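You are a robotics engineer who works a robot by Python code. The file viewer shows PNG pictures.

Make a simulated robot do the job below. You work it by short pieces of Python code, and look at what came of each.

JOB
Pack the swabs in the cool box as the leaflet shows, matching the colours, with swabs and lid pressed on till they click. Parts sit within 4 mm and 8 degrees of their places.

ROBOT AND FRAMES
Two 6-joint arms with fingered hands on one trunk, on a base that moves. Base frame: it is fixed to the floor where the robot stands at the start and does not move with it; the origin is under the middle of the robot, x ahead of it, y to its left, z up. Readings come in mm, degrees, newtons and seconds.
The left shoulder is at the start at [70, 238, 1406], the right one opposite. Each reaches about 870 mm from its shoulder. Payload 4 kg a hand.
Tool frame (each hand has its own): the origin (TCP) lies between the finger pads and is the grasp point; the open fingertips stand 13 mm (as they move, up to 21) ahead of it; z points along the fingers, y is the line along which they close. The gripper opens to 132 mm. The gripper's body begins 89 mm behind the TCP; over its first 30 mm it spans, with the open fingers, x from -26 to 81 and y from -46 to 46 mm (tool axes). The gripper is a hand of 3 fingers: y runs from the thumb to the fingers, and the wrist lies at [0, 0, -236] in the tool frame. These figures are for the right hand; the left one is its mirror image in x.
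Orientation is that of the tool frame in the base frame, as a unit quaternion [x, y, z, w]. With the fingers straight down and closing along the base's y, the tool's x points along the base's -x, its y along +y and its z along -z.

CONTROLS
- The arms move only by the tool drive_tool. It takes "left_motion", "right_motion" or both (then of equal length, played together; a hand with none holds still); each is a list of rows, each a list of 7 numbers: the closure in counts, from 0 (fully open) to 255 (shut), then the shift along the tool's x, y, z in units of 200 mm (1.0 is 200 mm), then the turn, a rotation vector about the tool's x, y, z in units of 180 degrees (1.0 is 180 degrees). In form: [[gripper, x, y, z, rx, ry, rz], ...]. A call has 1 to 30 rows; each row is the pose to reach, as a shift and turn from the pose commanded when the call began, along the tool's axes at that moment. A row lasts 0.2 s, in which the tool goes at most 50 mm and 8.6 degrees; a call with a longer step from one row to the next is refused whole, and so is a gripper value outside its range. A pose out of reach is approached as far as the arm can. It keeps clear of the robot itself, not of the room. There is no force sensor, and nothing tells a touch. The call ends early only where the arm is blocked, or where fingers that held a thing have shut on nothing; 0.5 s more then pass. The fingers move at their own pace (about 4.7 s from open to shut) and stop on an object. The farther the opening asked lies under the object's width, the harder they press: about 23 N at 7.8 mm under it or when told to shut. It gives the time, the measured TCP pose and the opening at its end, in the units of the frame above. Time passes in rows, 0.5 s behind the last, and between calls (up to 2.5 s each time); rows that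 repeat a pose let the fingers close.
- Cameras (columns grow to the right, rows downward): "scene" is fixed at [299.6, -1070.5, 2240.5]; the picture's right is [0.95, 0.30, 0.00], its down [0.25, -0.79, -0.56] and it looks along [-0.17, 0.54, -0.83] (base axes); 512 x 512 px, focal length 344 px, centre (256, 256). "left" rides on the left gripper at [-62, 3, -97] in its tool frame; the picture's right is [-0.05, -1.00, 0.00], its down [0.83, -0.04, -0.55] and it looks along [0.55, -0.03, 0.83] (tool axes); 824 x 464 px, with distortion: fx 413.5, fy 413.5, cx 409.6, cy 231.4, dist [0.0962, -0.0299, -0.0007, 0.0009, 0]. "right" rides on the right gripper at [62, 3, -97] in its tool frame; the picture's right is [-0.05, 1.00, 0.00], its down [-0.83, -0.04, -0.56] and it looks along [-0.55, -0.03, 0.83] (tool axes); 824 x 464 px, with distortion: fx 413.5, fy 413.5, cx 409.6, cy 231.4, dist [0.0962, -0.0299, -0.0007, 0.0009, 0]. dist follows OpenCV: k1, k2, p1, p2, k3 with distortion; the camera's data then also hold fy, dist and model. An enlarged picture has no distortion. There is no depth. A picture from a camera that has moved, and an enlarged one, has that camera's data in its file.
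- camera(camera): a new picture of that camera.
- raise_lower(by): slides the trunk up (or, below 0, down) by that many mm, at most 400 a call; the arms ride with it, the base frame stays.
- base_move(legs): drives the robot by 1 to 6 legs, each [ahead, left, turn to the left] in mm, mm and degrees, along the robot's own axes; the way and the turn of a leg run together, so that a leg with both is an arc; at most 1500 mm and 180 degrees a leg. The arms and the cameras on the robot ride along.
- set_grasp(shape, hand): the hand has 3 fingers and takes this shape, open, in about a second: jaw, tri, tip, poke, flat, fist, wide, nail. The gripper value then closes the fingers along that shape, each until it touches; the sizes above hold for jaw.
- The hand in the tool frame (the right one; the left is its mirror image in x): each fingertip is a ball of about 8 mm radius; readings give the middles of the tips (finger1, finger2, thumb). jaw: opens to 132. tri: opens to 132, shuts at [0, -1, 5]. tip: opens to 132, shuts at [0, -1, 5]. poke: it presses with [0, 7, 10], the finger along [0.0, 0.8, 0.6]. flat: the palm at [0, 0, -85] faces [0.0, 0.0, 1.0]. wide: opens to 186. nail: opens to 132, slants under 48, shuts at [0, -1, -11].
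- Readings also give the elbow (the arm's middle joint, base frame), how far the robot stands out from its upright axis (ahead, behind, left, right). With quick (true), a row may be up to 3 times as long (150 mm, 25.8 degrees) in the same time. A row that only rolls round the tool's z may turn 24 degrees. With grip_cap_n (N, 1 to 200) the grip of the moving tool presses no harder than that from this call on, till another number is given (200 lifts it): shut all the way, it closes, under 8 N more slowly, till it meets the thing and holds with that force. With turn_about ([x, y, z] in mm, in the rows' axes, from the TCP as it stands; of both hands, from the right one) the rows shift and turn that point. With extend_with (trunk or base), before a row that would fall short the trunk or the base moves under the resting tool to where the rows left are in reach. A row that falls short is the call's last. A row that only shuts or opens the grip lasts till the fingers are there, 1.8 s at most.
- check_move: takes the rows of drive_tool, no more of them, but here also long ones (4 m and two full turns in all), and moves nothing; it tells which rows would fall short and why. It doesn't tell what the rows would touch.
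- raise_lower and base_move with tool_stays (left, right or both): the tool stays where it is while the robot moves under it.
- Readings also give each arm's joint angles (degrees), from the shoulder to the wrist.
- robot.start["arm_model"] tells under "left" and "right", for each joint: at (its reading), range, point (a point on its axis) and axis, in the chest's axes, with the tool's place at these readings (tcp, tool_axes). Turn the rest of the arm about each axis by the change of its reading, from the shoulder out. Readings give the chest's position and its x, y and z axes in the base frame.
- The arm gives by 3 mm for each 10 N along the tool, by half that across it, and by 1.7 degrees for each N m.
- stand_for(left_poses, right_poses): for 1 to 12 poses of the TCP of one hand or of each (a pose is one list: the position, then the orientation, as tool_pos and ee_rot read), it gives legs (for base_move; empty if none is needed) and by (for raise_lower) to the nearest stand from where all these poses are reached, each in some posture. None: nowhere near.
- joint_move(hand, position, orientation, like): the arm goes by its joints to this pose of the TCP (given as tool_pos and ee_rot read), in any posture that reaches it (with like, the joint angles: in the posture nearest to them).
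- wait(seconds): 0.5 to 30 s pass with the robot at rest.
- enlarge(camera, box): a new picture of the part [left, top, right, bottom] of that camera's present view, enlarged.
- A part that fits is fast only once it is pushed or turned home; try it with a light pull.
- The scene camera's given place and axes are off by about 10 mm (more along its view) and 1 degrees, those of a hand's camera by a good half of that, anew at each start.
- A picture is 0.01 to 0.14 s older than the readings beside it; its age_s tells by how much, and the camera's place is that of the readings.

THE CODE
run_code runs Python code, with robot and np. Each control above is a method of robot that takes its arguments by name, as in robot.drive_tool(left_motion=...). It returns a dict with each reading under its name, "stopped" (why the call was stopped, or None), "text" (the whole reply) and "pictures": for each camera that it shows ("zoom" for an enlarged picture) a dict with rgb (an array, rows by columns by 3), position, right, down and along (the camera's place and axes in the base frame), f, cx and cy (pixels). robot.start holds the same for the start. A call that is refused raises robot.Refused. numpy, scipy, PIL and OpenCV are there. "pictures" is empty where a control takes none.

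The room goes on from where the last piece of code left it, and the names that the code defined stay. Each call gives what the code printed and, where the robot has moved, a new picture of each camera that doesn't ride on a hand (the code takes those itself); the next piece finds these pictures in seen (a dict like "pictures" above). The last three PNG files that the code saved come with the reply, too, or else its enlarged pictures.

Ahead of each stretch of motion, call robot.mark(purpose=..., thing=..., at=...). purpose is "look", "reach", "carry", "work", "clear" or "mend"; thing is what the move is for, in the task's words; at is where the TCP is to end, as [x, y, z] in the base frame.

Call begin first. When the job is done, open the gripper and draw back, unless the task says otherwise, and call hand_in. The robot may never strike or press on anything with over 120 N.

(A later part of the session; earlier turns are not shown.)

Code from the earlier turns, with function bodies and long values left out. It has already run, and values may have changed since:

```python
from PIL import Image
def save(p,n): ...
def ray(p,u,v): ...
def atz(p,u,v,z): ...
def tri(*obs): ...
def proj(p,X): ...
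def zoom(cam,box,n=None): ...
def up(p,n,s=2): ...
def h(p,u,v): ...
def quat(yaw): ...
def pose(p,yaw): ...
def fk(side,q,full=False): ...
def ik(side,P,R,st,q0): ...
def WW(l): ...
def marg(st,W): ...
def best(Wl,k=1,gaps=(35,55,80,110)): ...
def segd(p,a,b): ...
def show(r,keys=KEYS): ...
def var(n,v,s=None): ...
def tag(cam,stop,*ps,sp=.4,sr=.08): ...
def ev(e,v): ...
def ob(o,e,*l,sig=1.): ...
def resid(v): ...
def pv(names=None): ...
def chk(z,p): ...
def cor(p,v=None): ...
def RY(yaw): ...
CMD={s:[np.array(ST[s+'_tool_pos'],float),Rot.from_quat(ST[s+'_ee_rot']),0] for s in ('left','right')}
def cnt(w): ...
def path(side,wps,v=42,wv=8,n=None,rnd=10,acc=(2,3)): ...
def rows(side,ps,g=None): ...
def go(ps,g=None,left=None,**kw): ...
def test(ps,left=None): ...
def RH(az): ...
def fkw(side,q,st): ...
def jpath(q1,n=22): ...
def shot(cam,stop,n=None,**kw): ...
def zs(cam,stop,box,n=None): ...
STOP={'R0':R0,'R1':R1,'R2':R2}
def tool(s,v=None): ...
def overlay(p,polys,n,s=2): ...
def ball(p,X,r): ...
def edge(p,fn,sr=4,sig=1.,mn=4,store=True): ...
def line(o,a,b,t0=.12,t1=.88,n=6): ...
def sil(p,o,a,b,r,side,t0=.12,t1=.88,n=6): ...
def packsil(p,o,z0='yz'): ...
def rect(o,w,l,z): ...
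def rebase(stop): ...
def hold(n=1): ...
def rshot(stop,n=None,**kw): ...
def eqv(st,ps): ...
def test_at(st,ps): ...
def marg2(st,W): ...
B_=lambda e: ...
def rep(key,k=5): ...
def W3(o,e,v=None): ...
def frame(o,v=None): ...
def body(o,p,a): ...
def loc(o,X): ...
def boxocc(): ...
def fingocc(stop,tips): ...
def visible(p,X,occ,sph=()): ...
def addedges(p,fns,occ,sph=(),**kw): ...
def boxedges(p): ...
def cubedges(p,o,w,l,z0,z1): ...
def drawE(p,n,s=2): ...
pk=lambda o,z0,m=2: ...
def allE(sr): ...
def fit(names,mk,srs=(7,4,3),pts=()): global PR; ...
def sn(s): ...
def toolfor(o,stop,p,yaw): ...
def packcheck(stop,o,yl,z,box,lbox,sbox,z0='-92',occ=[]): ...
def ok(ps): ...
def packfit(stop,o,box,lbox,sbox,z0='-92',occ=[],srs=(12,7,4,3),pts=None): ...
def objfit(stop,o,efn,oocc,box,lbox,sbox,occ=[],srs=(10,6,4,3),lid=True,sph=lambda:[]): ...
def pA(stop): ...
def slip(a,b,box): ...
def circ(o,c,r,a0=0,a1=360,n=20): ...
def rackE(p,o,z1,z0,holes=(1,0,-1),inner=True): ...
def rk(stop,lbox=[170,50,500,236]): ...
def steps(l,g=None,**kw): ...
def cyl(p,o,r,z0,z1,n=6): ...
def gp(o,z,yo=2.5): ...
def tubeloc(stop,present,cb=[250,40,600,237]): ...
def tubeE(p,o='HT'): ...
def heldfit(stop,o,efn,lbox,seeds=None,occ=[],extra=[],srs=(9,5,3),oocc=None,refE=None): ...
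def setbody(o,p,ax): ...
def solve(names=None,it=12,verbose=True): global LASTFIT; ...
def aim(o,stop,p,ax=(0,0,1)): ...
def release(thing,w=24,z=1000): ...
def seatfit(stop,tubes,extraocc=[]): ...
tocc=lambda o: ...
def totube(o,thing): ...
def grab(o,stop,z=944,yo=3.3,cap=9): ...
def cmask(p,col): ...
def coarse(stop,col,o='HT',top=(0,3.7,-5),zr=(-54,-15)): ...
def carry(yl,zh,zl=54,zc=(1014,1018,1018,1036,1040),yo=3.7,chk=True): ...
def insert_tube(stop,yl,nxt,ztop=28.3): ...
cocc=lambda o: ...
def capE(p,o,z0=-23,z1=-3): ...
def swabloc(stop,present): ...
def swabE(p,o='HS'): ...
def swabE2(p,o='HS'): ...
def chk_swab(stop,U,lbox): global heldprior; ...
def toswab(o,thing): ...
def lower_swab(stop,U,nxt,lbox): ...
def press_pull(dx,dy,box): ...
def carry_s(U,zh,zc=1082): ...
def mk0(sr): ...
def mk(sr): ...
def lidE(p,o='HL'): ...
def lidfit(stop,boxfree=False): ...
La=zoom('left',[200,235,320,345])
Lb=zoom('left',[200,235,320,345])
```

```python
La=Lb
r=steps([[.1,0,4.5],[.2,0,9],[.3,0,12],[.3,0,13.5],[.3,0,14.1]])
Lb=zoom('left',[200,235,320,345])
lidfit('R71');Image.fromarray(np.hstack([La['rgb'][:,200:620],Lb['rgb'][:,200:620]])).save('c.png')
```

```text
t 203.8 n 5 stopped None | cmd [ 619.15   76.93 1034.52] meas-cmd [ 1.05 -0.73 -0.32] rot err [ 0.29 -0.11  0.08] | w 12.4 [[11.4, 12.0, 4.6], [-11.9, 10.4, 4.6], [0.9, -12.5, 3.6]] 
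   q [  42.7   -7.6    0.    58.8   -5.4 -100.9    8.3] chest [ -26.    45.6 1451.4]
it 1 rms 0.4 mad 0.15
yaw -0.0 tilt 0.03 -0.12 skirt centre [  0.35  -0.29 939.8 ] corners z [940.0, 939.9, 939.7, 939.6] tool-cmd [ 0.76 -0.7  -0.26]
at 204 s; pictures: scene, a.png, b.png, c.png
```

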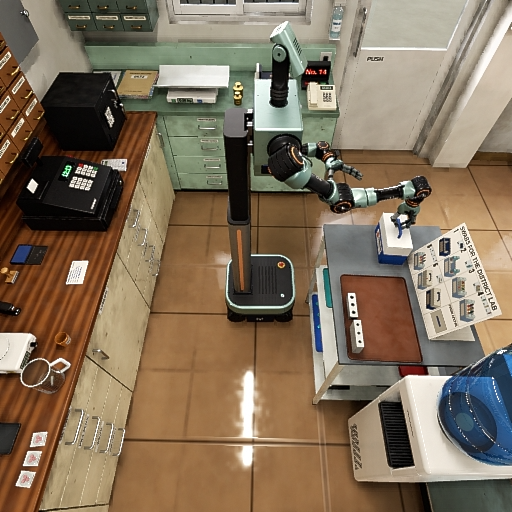

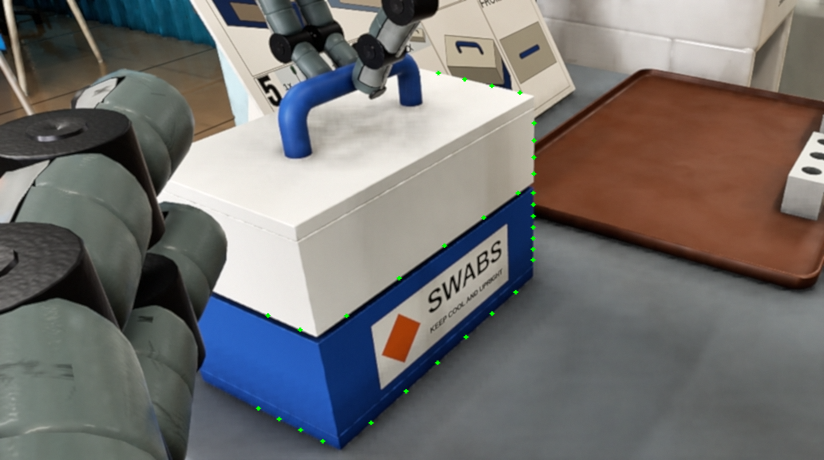

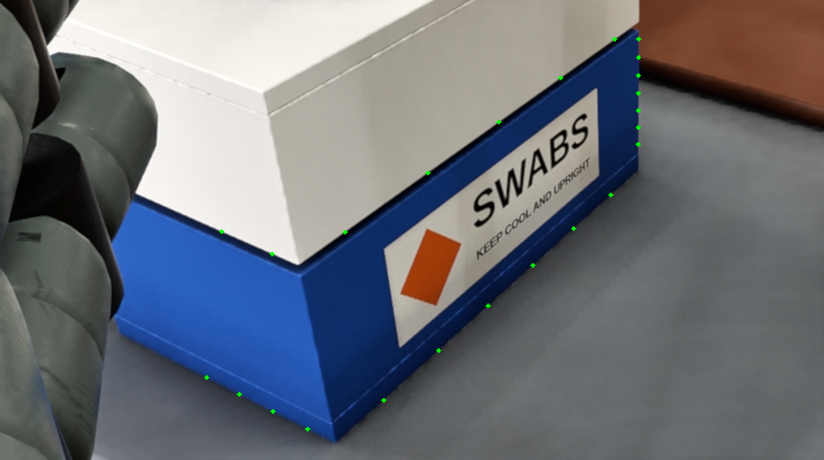

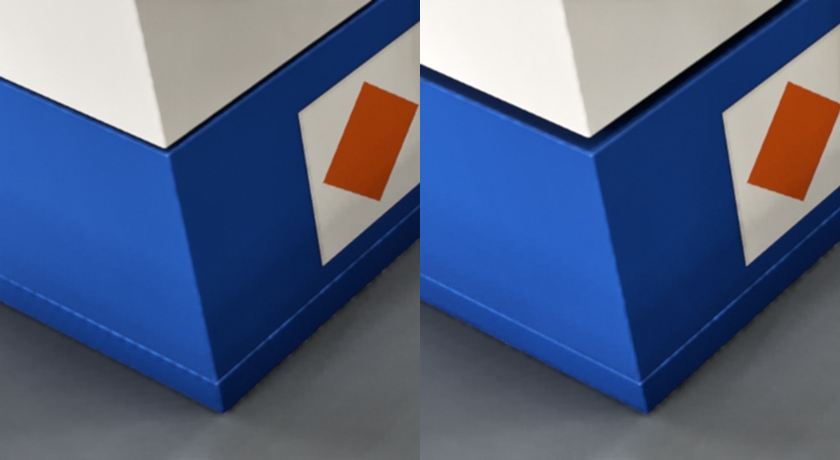

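```python
r=steps([[-.2,.1,3.5],[-.3,.2,7.5],[-.3,.2,7.5],[-.3,.2,5],[-.3,.2,2.5],[-.3,.2,0],[-.3,.2,-3.2]])
assert r['right_tool_pos'][2]-CMD['right'][0][2]<3.5
r=steps([[0,0,0],[0,0,-7],[0,0,-14]],cnt(22))
def seam():
    return [zoom('left',[225,240,285,285]),zoom('left',[335,165,395,210]),zoom('scene',[378,240,412,266])]
def showseam(l,n):
    Image.fromarray(np.vstack([np.hstack([a['rgb'][80:380,150:670],b['rgb'][80:380,150:670],c_['rgb'][130:430,:]]) for a,b,c_ in l])).save(n)
sm0=seam();lidfit('R72');showseam([sm0],'c.png');save(STOP['R72'],'b.png');print(loc('HL',tool('R72')[0]))
```

```text
t 205.7 n 7 stopped None | cmd [ 618.81   77.06 1031.32] meas-cmd [ 2.09 -0.16  0.88] rot err [ 0.29 -0.11  0.08] | w 12.4 [[11.4, 12.0, 4.6], [-11.9, 10.4, 4.6], [0.9, -12.5, 3.6]] 
   q [  42.4   -7.7    0.    58.9   -5.5 -100.7    8.3] chest [ -25.8   45.6 1451.5]
t 207.4 n 3 stopped None | cmd [ 618.81   77.06 1017.32] meas-cmd [ 0.39 -1.56  1.48] rot err [ 0.29 -0.11  0.08] | w 21.8 [[11.9, 19.1, 4.9], [-11.3, 18.7, 4.2], [-0.4, -19.4, 3.8]] 
   q [ 42.2  -7.5   0.   56.8  -5.4 -98.4   8.4] chest [ -26.2   45.4 1451.5]
it 2 rms 0.46 mad 0.18
yaw 0.06 tilt 0.1 -0.53 skirt centre [  0.09   0.02 923.39] corners z [924.1, 923.7, 923.1, 922.7] tool-cmd [ 0.47 -1.93  2.45]
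[ 1.06 -0.3  35.1 ]
at 207 s; pictures: scene, a.png, c.png, b.png
```

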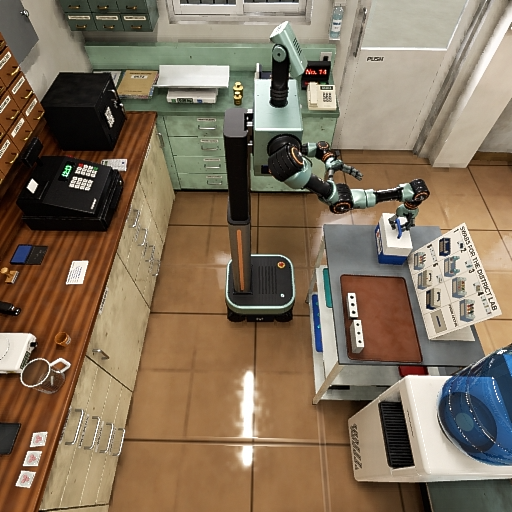

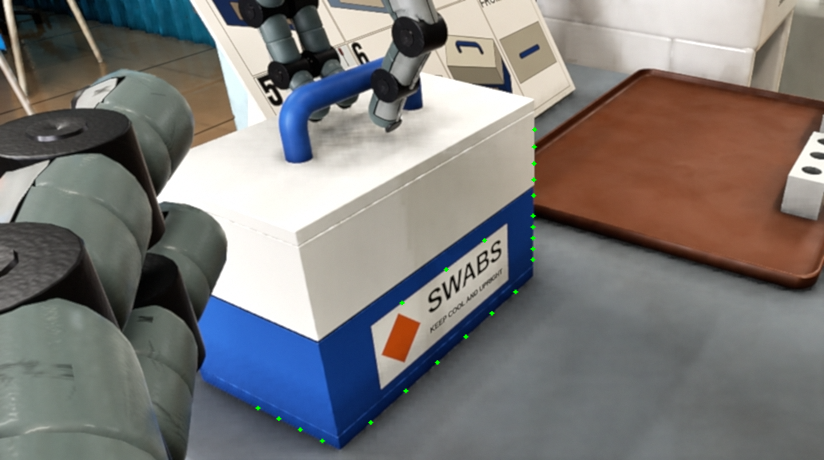

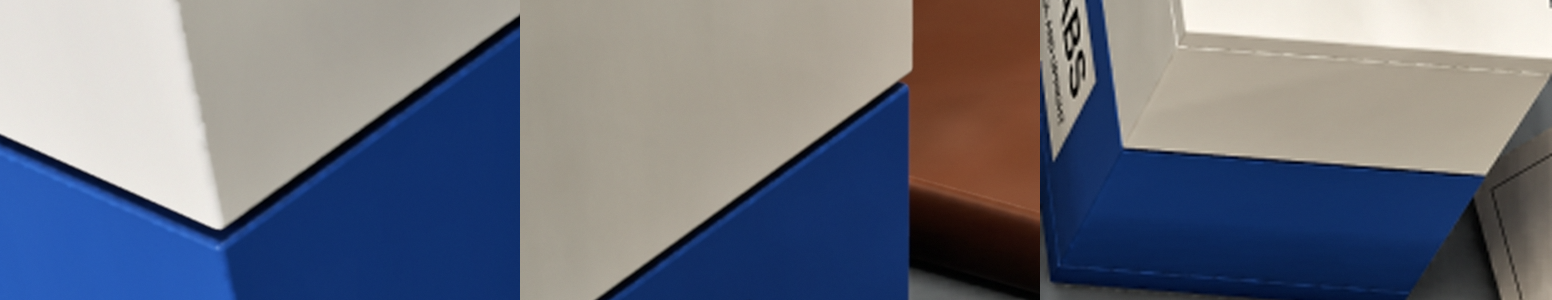

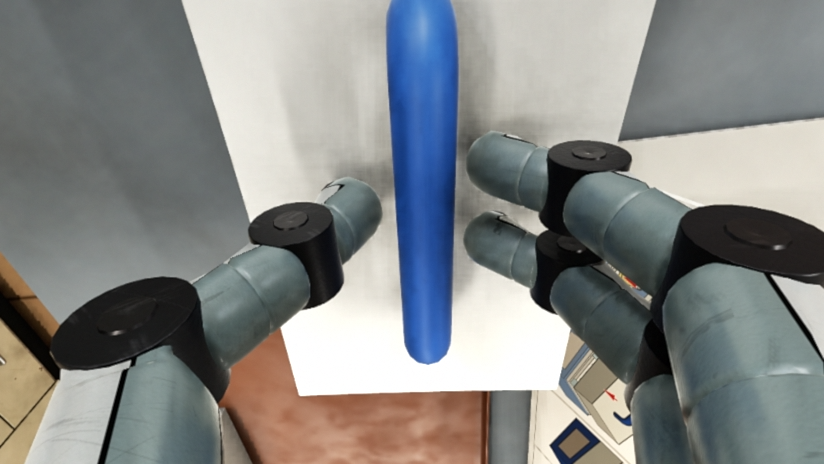

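```python
print(CMD['right'])
r=robot.camera(camera='left')
from PIL import Image
Image.fromarray(r['pictures']['left']['rgb']).save('l.png')
r2=robot.camera(camera='right')
Image.fromarray(r2['pictures']['right']['rgb']).save('r.png')
r3=robot.camera(camera='scene')
Image.fromarray(r3['pictures']['scene']['rgb']).save('s.png')
print(r3['text'])
```

```text
[array([ 618.81,   77.06, 1017.32]), Rotation.from_matrix(array([[-0.24,  0.97,  0.01],
                            [ 0.97,  0.24,  0.  ],
                            [ 0.  ,  0.01, -1.  ]])), 212.0]
taken
at 207 s; pictures: l.png, r.png, s.png
```

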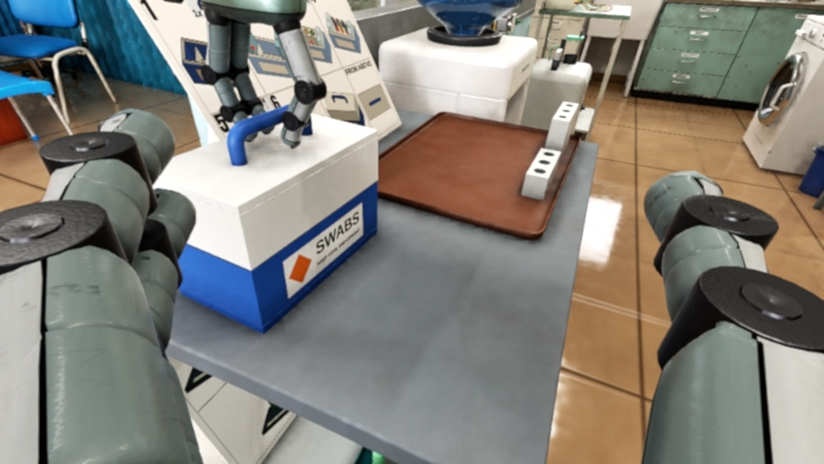

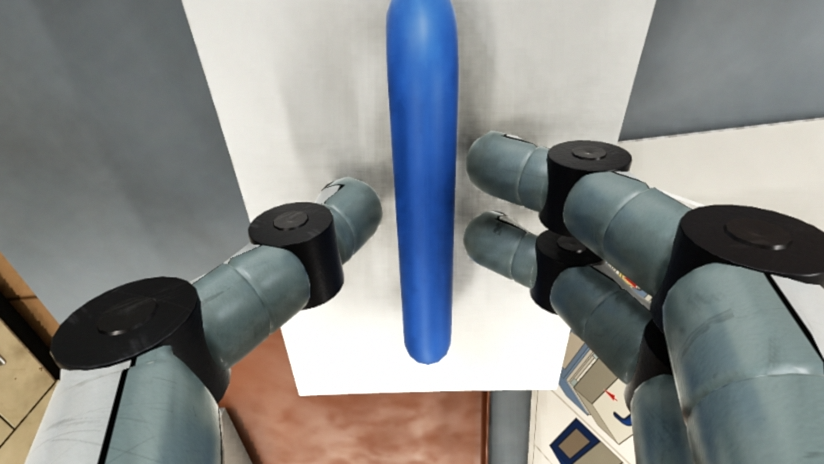

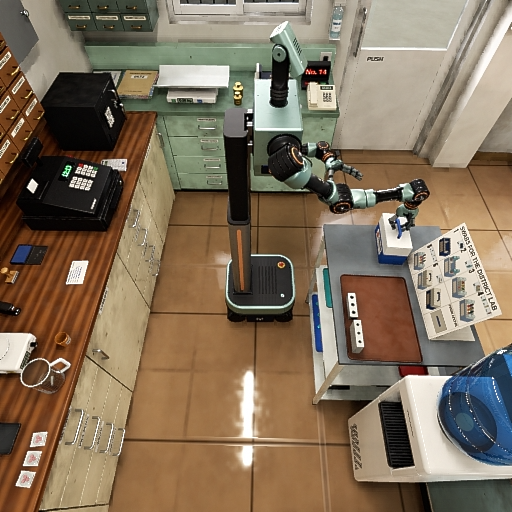

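```python
zoom('scene',[405,220,505,345],'a.png')
zoom('left',[140,0,410,152],'b.png')
smA=seam();showseam([sm0,smA],'c.png')
```

```text
at 207 s; pictures: a.png, b.png, c.png
```

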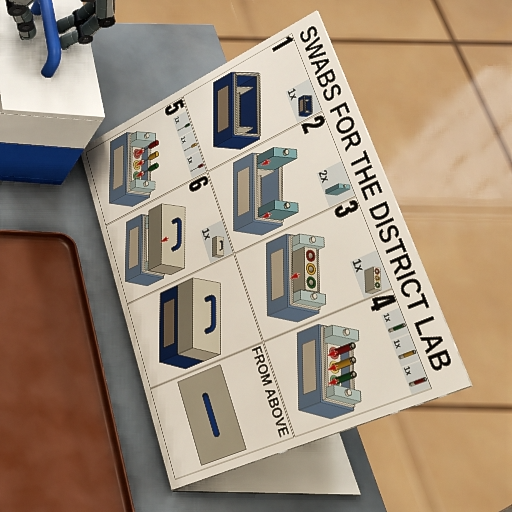

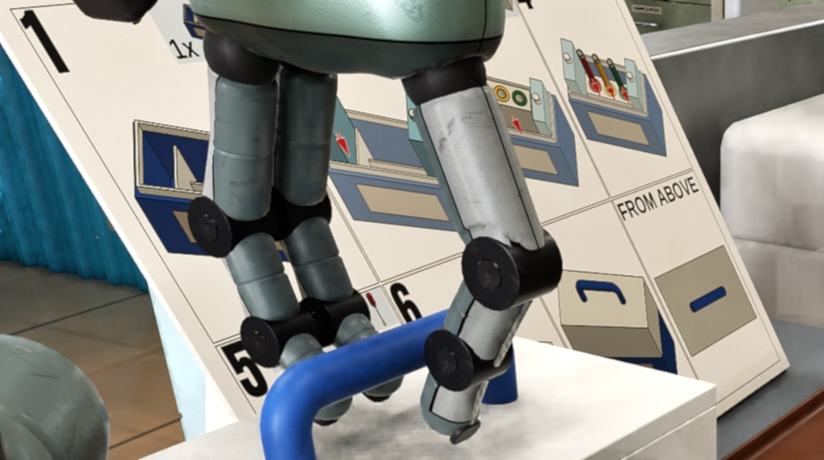

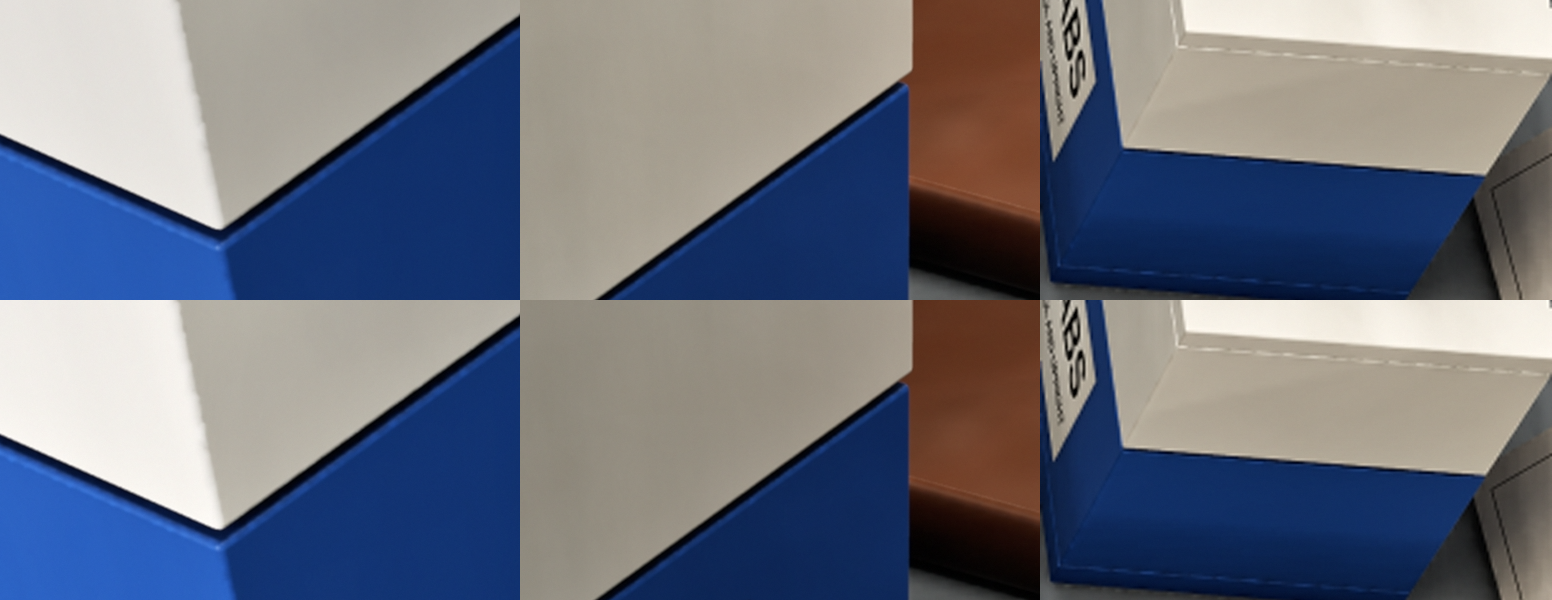

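```python
robot.mark(purpose='work',thing='lid',at=[618.8,77.1,1000.0])
r=steps([[0,0,-4],[0,0,-8],[0,0,-12],[0,0,-15],[0,0,-18]])
smB=seam();showseam([sm0,smB],'c.png')
zoom('left',[140,0,410,152],'b.png')
```

```text
t 208.7 n 5 stopped None | cmd [618.81  77.06 999.32] meas-cmd [ 1.99 -0.46 10.68] rot err [ 0.29 -0.11  0.08] | w 23.9 [[11.9, 19.1, 4.9], [-11.3, 18.7, 4.2], [-0.4, -19.4, 3.8]] 
   q [ 43.2  -7.3   0.   53.3  -5.1 -96.1   8.6] chest [ -30.7   43.8 1450.2]
at 209 s; pictures: scene, c.png, b.png
```

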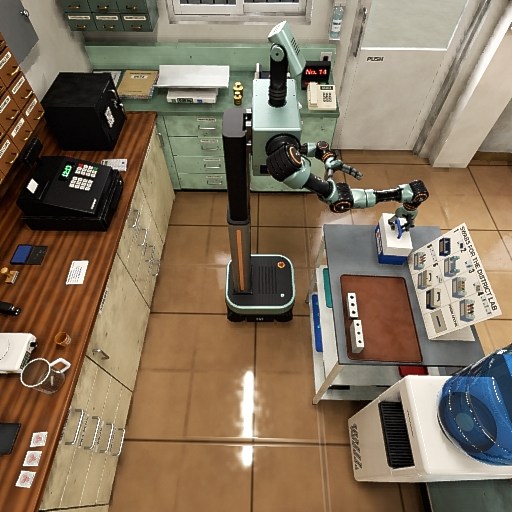

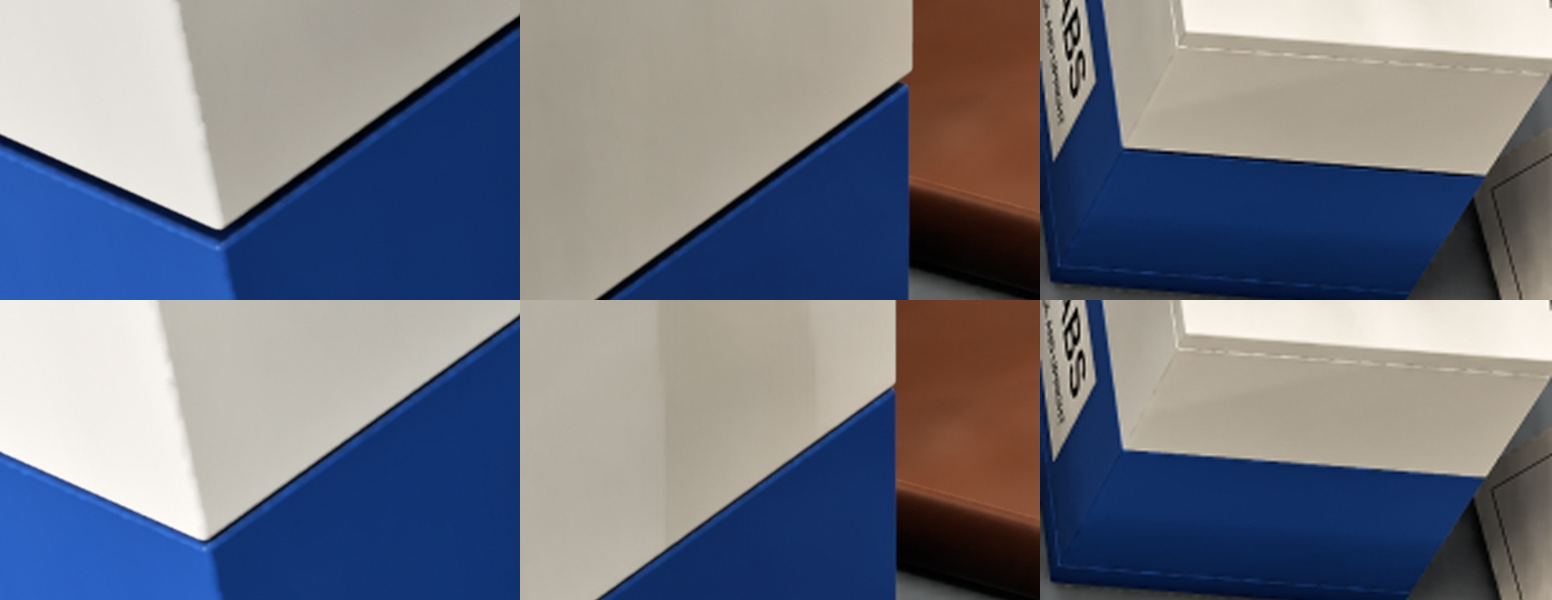

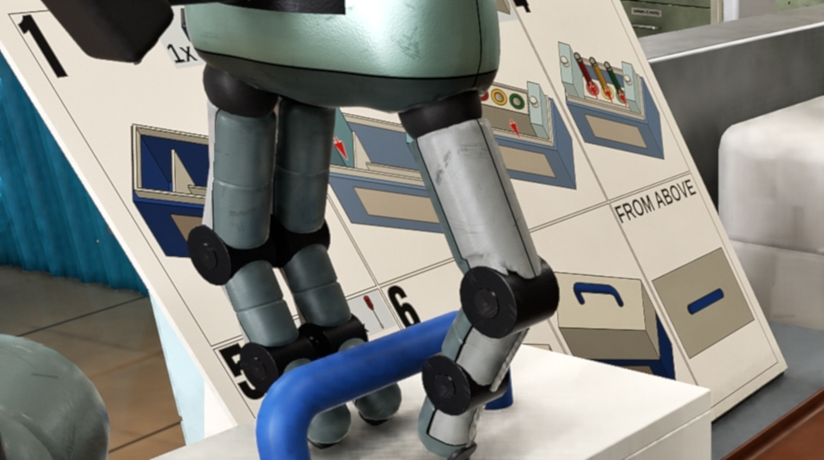

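```python
r=steps([[0,0,-2.5],[0,0,-5]])
smC=seam();showseam([sm0,smB,smC],'c.png')
```

```text
t 209.6 n 2 stopped None | cmd [618.81  77.06 994.32] meas-cmd [-1.51  0.94 14.98] rot err [ 0.04 -0.06  0.08] | w 26.5 [[12.0, 16.6, 3.8], [-12.1, 16.1, 3.1], [-0.6, -20.5, 1.9]] 
   q [ 43.5  -7.3   0.   52.3  -5.1 -95.6   8.7] chest [ -33.3   42.8 1451.1]
at 210 s; pictures: scene, c.png
```

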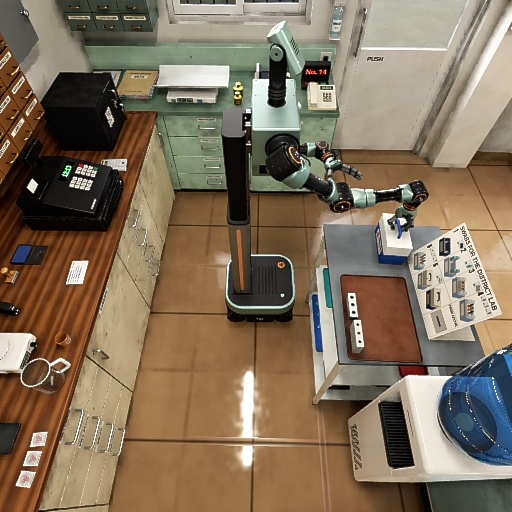

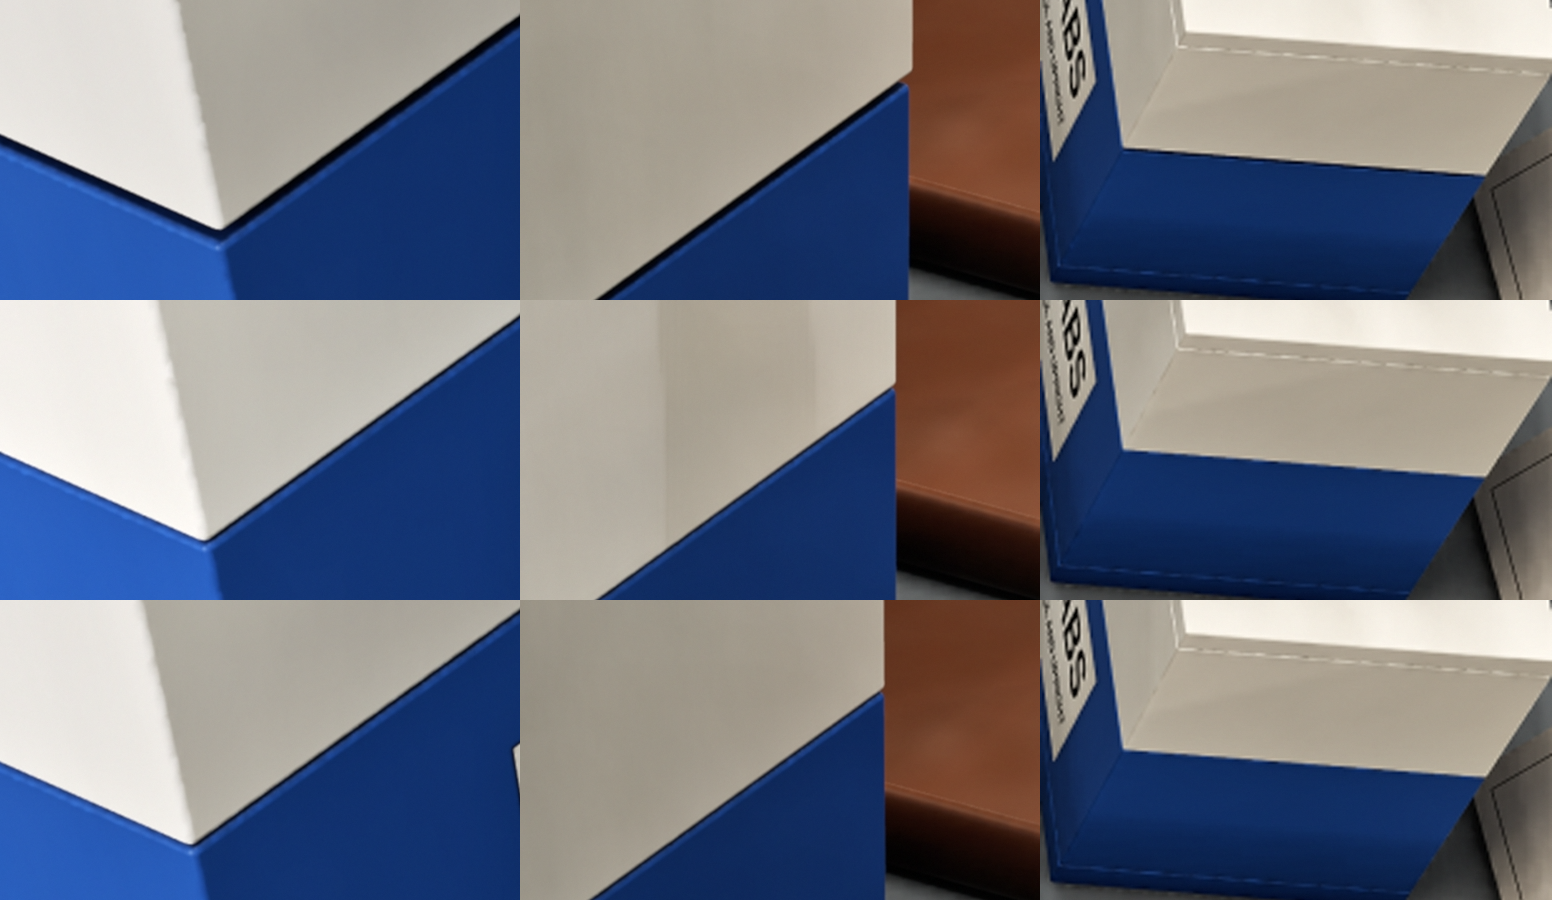

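```python
robot.mark(purpose='work',thing='lid',at=[618.8,77.1,1031.3])
r=steps([[0,0,4],[0,0,10],[0,0,17],[0,0,25],[0,0,32],[0,0,37]])
smD=seam();showseam([sm0,smC,smD],'c.png')
r2=robot.camera(camera='right');Image.fromarray(r2['pictures']['right']['rgb']).save('r.png')
```

```text
t 211.3 n 6 stopped None | cmd [ 618.81   77.06 1031.32] meas-cmd [ 1.49 -0.16  0.58] rot err [ 0.29 -0.11  0.08] | w 22.4 [[11.5, 19.2, 4.9], [-12.0, 18.9, 4.8], [0.3, -20.5, 4.4]] 
   q [  42.4   -7.7    0.    58.8   -5.6 -100.7    8.3] chest [ -24.2   44.6 1450.9]
at 211 s; pictures: scene, c.png, r.png
```

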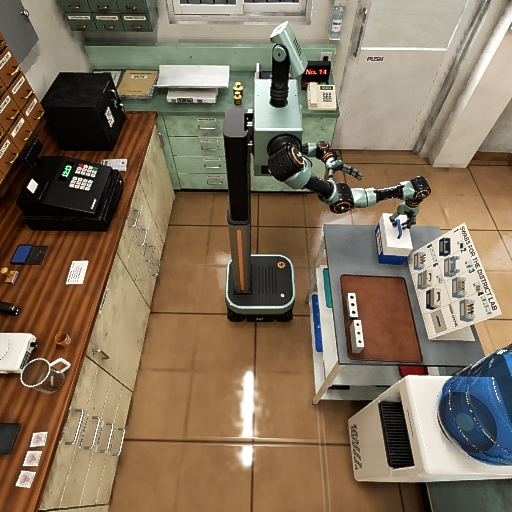

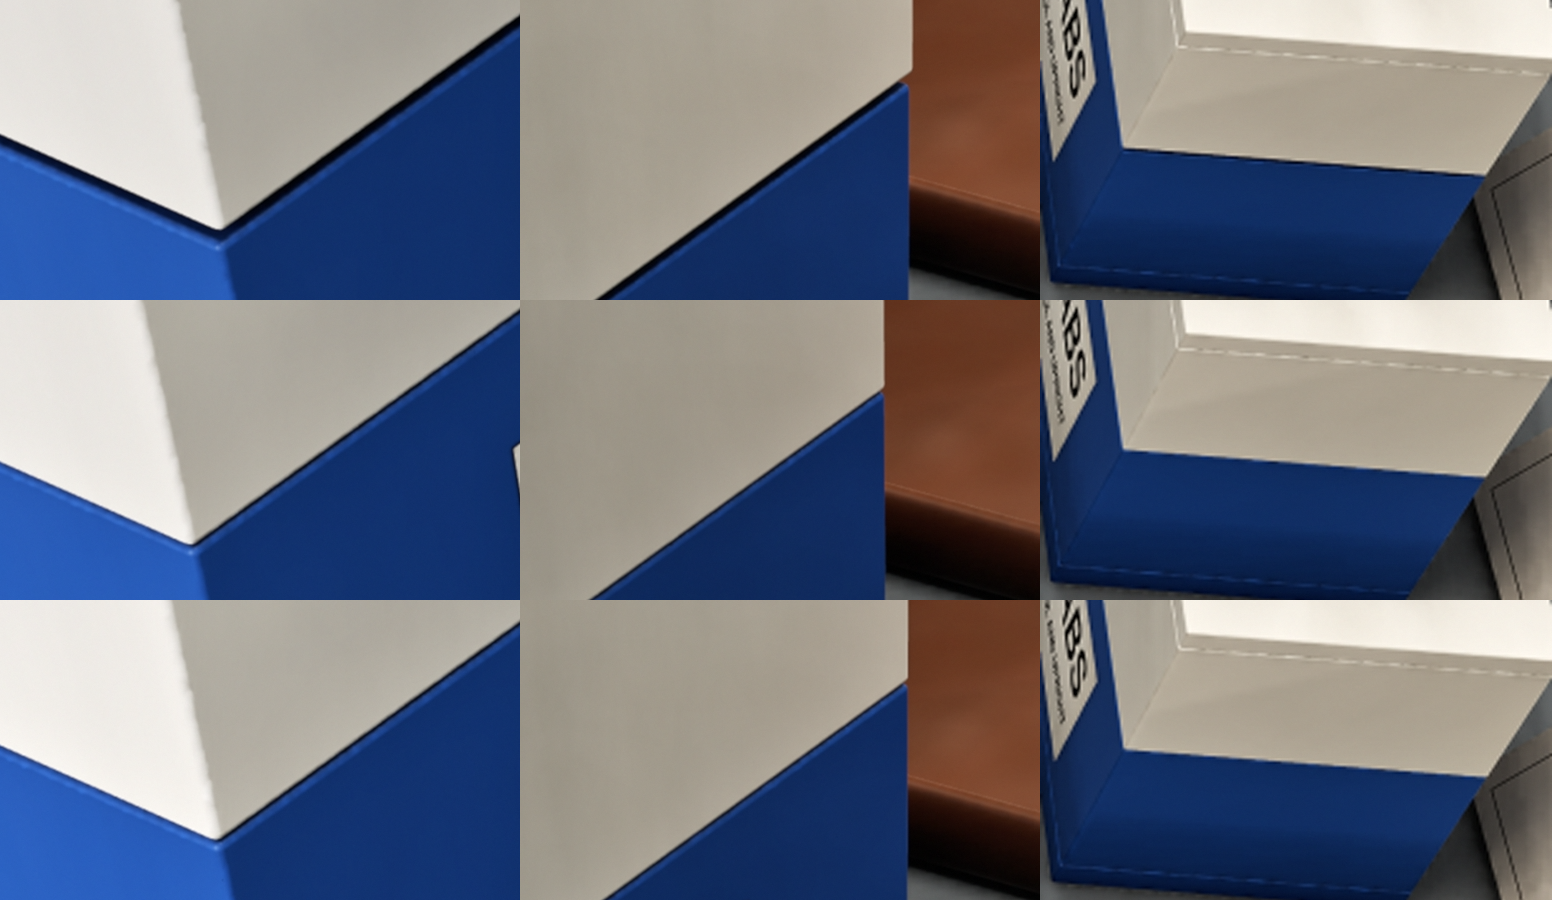

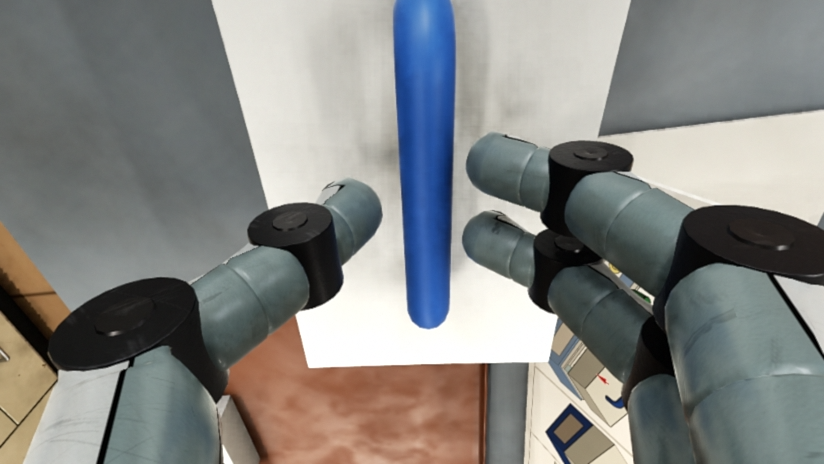

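```python
robot.mark(purpose='work',thing='lid',at=[619.3,77.2,1032.3])
r=steps([[0.5,0,-0.5],[0.5,0,-0.5]],g=255,grip_cap_n=12)
smE=seam();hE=zoom('left',[215,85,335,175])
r=steps([[0,0,0.8],[0,0,1.5]])
smF=seam();hF=zoom('left',[215,85,335,175])
showseam([smD,smE,smF],'c.png')
Image.fromarray(np.hstack([hE['rgb'],hF['rgb']])).save('b.png')
```

```text
t 212.5 n 2 stopped None | cmd [ 619.3    77.17 1030.82] meas-cmd [1.5  0.23 1.28] rot err [ 0.29 -0.11  0.08] | w 9.9 [[12.0, 14.1, 4.6], [-11.9, 13.2, 4.8], [0.4, -13.3, 3.8]] 
   q [  42.5   -7.7    0.    58.7   -5.6 -100.6    8.3] chest [ -24.1   44.7 1450.9]
t 213.1 n 2 stopped None | cmd [ 619.3    77.17 1032.32] meas-cmd [-0.1  -0.77 -0.92] rot err [ 0.29 -0.11  0.08] | w 9.8 [[12.0, 14.1, 4.6], [-11.9, 13.2, 4.8], [0.4, -13.3, 3.8]] 
   q [  42.6   -7.7    0.    58.6   -5.5 -100.6    8.3] chest [ -24.2   44.7 1450.9]
at 213 s; pictures: scene, c.png, b.png
```

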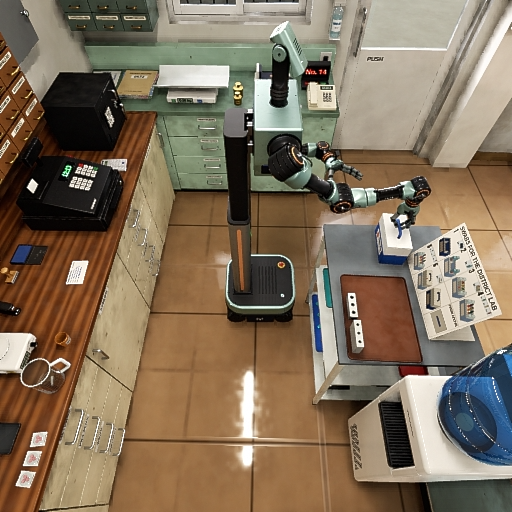

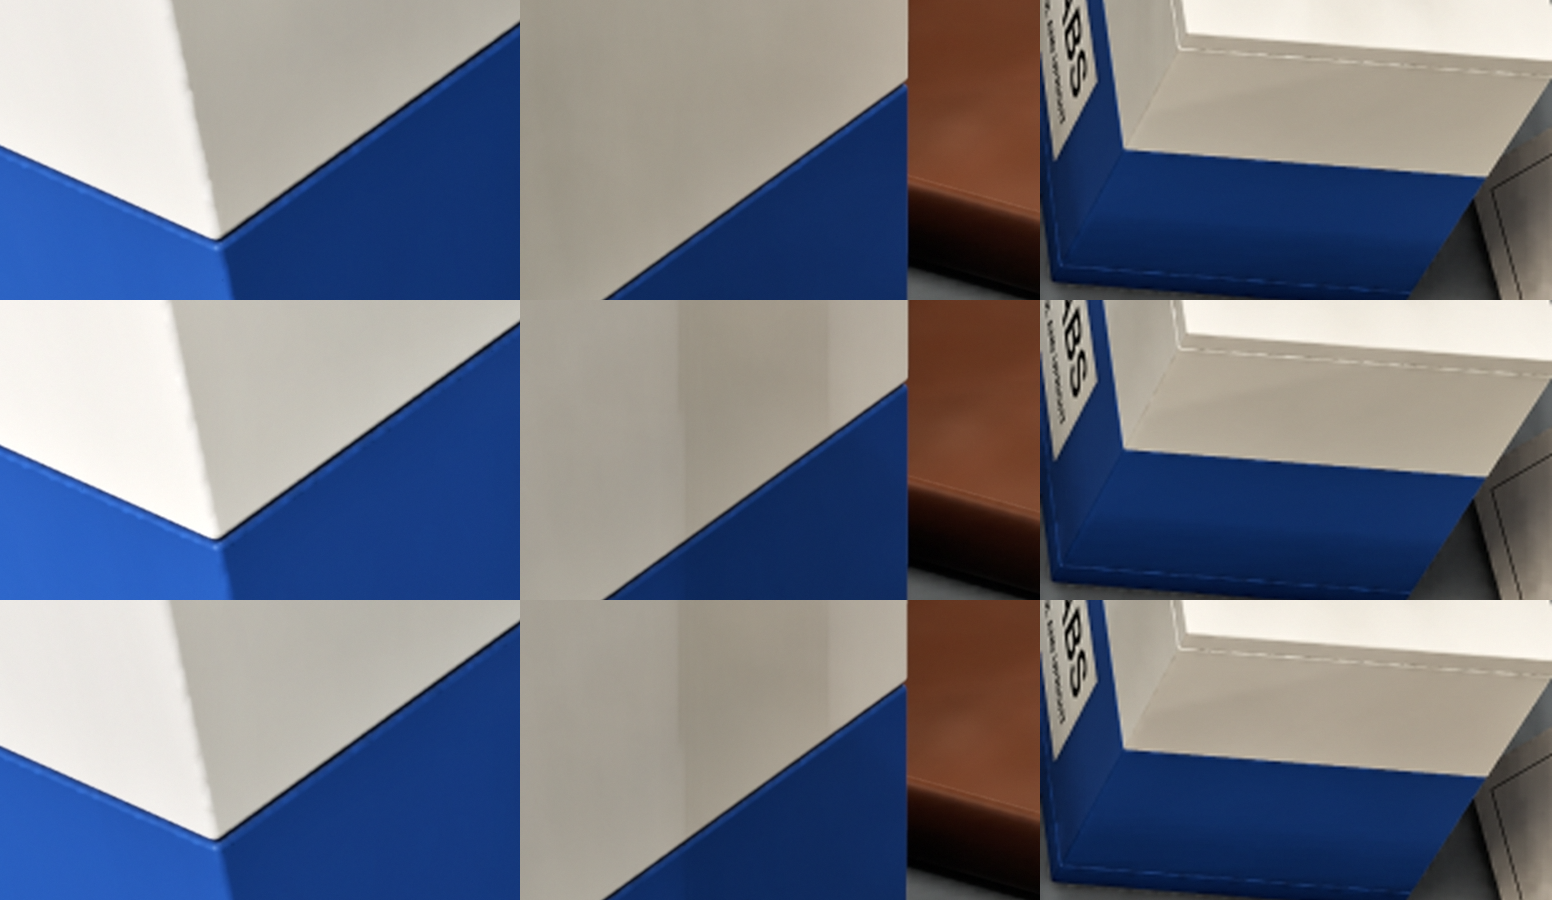

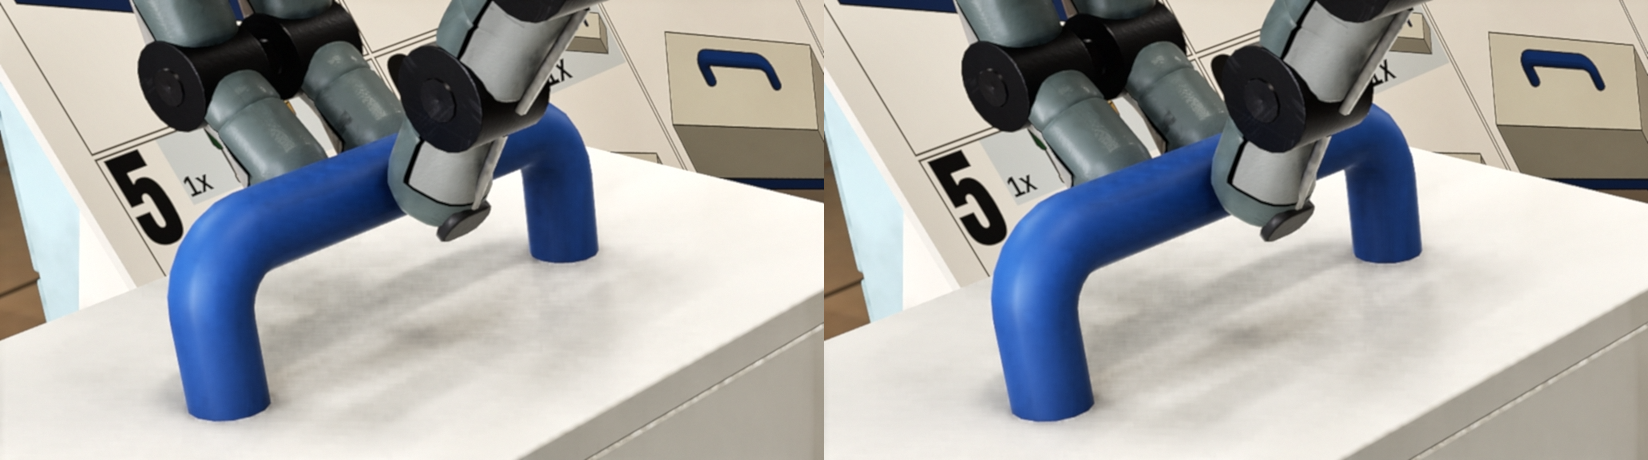

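```python
c0=zoom('left',[200,235,320,345])
r=steps([[0,0,1.2]])
smG=seam();hG=zoom('left',[215,85,335,175]);c1=zoom('left',[200,235,320,345])
showseam([smD,smF,smG],'c.png')
Image.fromarray(np.hstack([hE['rgb'],hG['rgb']])).save('b.png')
Image.fromarray(np.hstack([c0['rgb'],c1['rgb']])).save('a.png')
```

```text
t 213.4 n 1 stopped None | cmd [ 619.3    77.17 1033.52] meas-cmd [-0.   -0.77 -2.02] rot err [ 0.2  -0.04  0.08] | w 9.9 [[12.0, 14.1, 4.6], [-12.2, 11.3, 4.6], [0.4, -13.3, 3.8]] 
   q [  42.6   -7.7    0.    58.6   -5.5 -100.7    8.3] chest [ -24.3   44.9 1450.8]
at 213 s; pictures: scene, c.png, b.png, a.png
```

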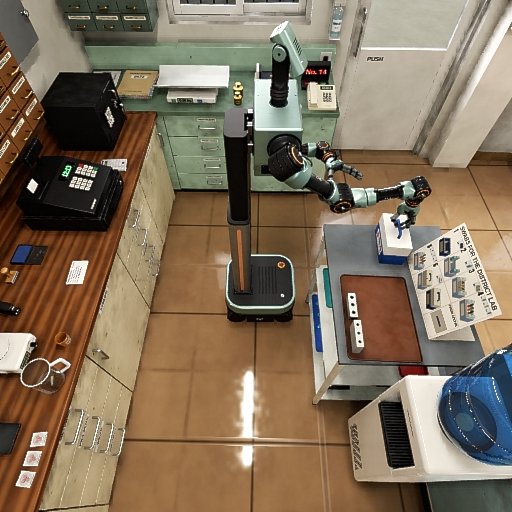

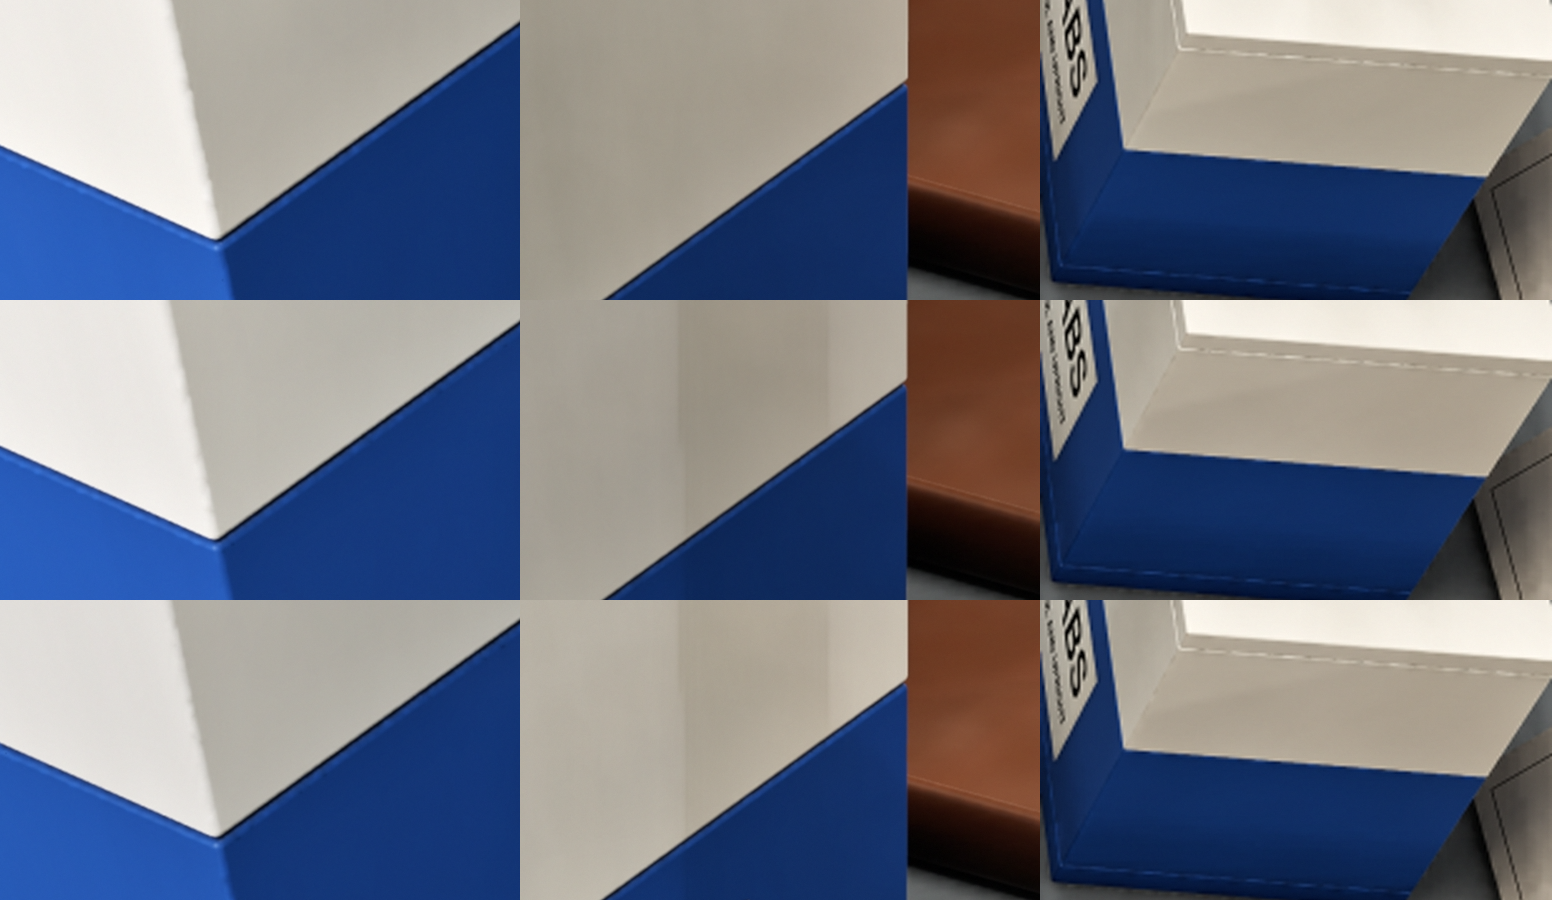

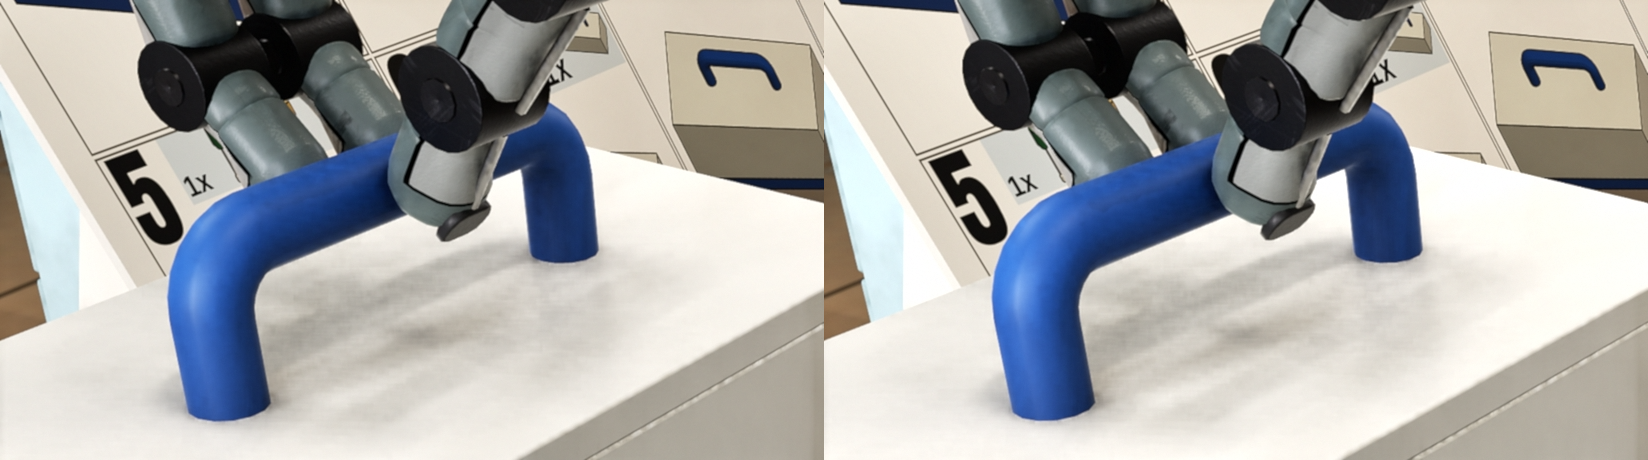

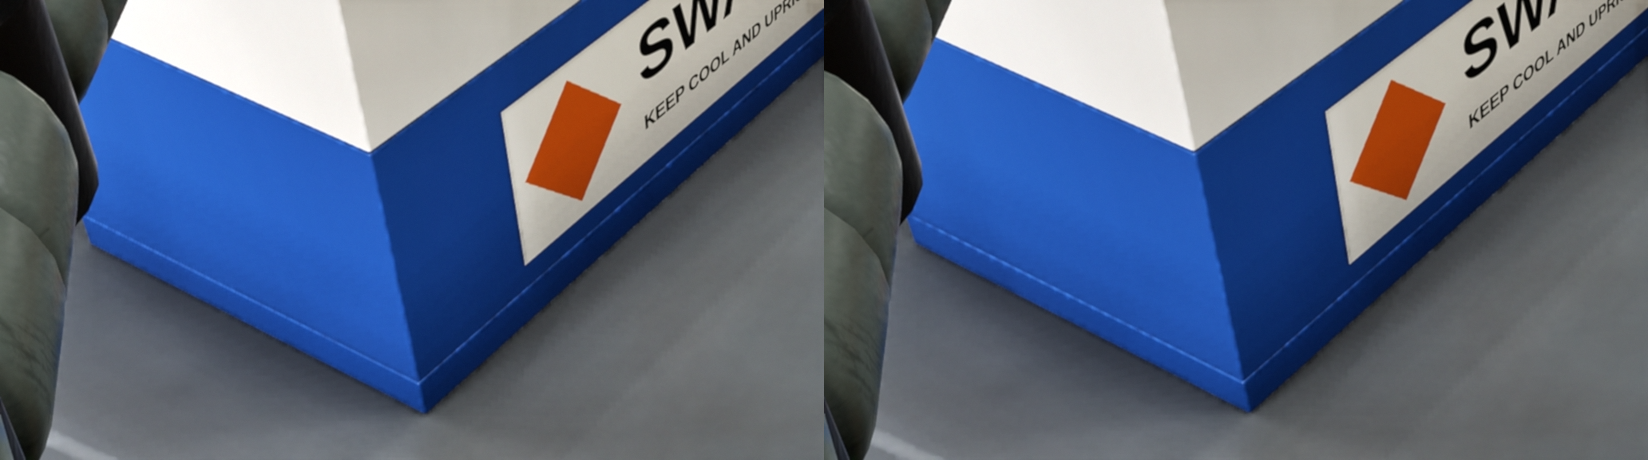

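```python
p0,R0=CMD['right'][:2]
for end in ([540,10,1095],[550,0,1085],[560,0,1080]):
    ps=path('right',[(p0+np.array([0,0,35.]),None),(np.array(end,float),None)])
    rr=robot.check_move(right_motion=rows('right',ps,None))
    print(end,len(ps),rr['text'][:300])
```

```text
[540, 10, 1095] 6 right hand would fall short: row 4, 5, 6 (row 4: joint 5 at its end (1 is at the shoulder); short by 25.0 mm and 0.0 degrees; no clear posture reaches the last pose from here; it does with the base -71.0 mm ahead and 71.0 to the left; it does with the tool turned by [13.0, -8.0, 0.0] degrees about t
[550, 0, 1085] 6 right hand would fall short: row 4, 5, 6 (row 4: joint 5 at its end (1 is at the shoulder); short by 17.0 mm and 0.0 degrees; no clear posture reaches the last pose from here; it does with the base -71.0 mm ahead and 71.0 to the left; it does with the tool turned by [13.0, -8.0, 0.0] degrees about t
[560, 0, 1080] 6 right hand would fall short: row 4, 5, 6 (row 4: joint 5 at its end (1 is at the shoulder); short by 6.0 mm and 0.0 degrees; no clear posture reaches the last pose from here; it does with the base -71.0 mm ahead and 71.0 to the left; it does with the tool turned by [15.0, 4.0, 0.0] degrees about the
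at 213 s; pictures: scene
```

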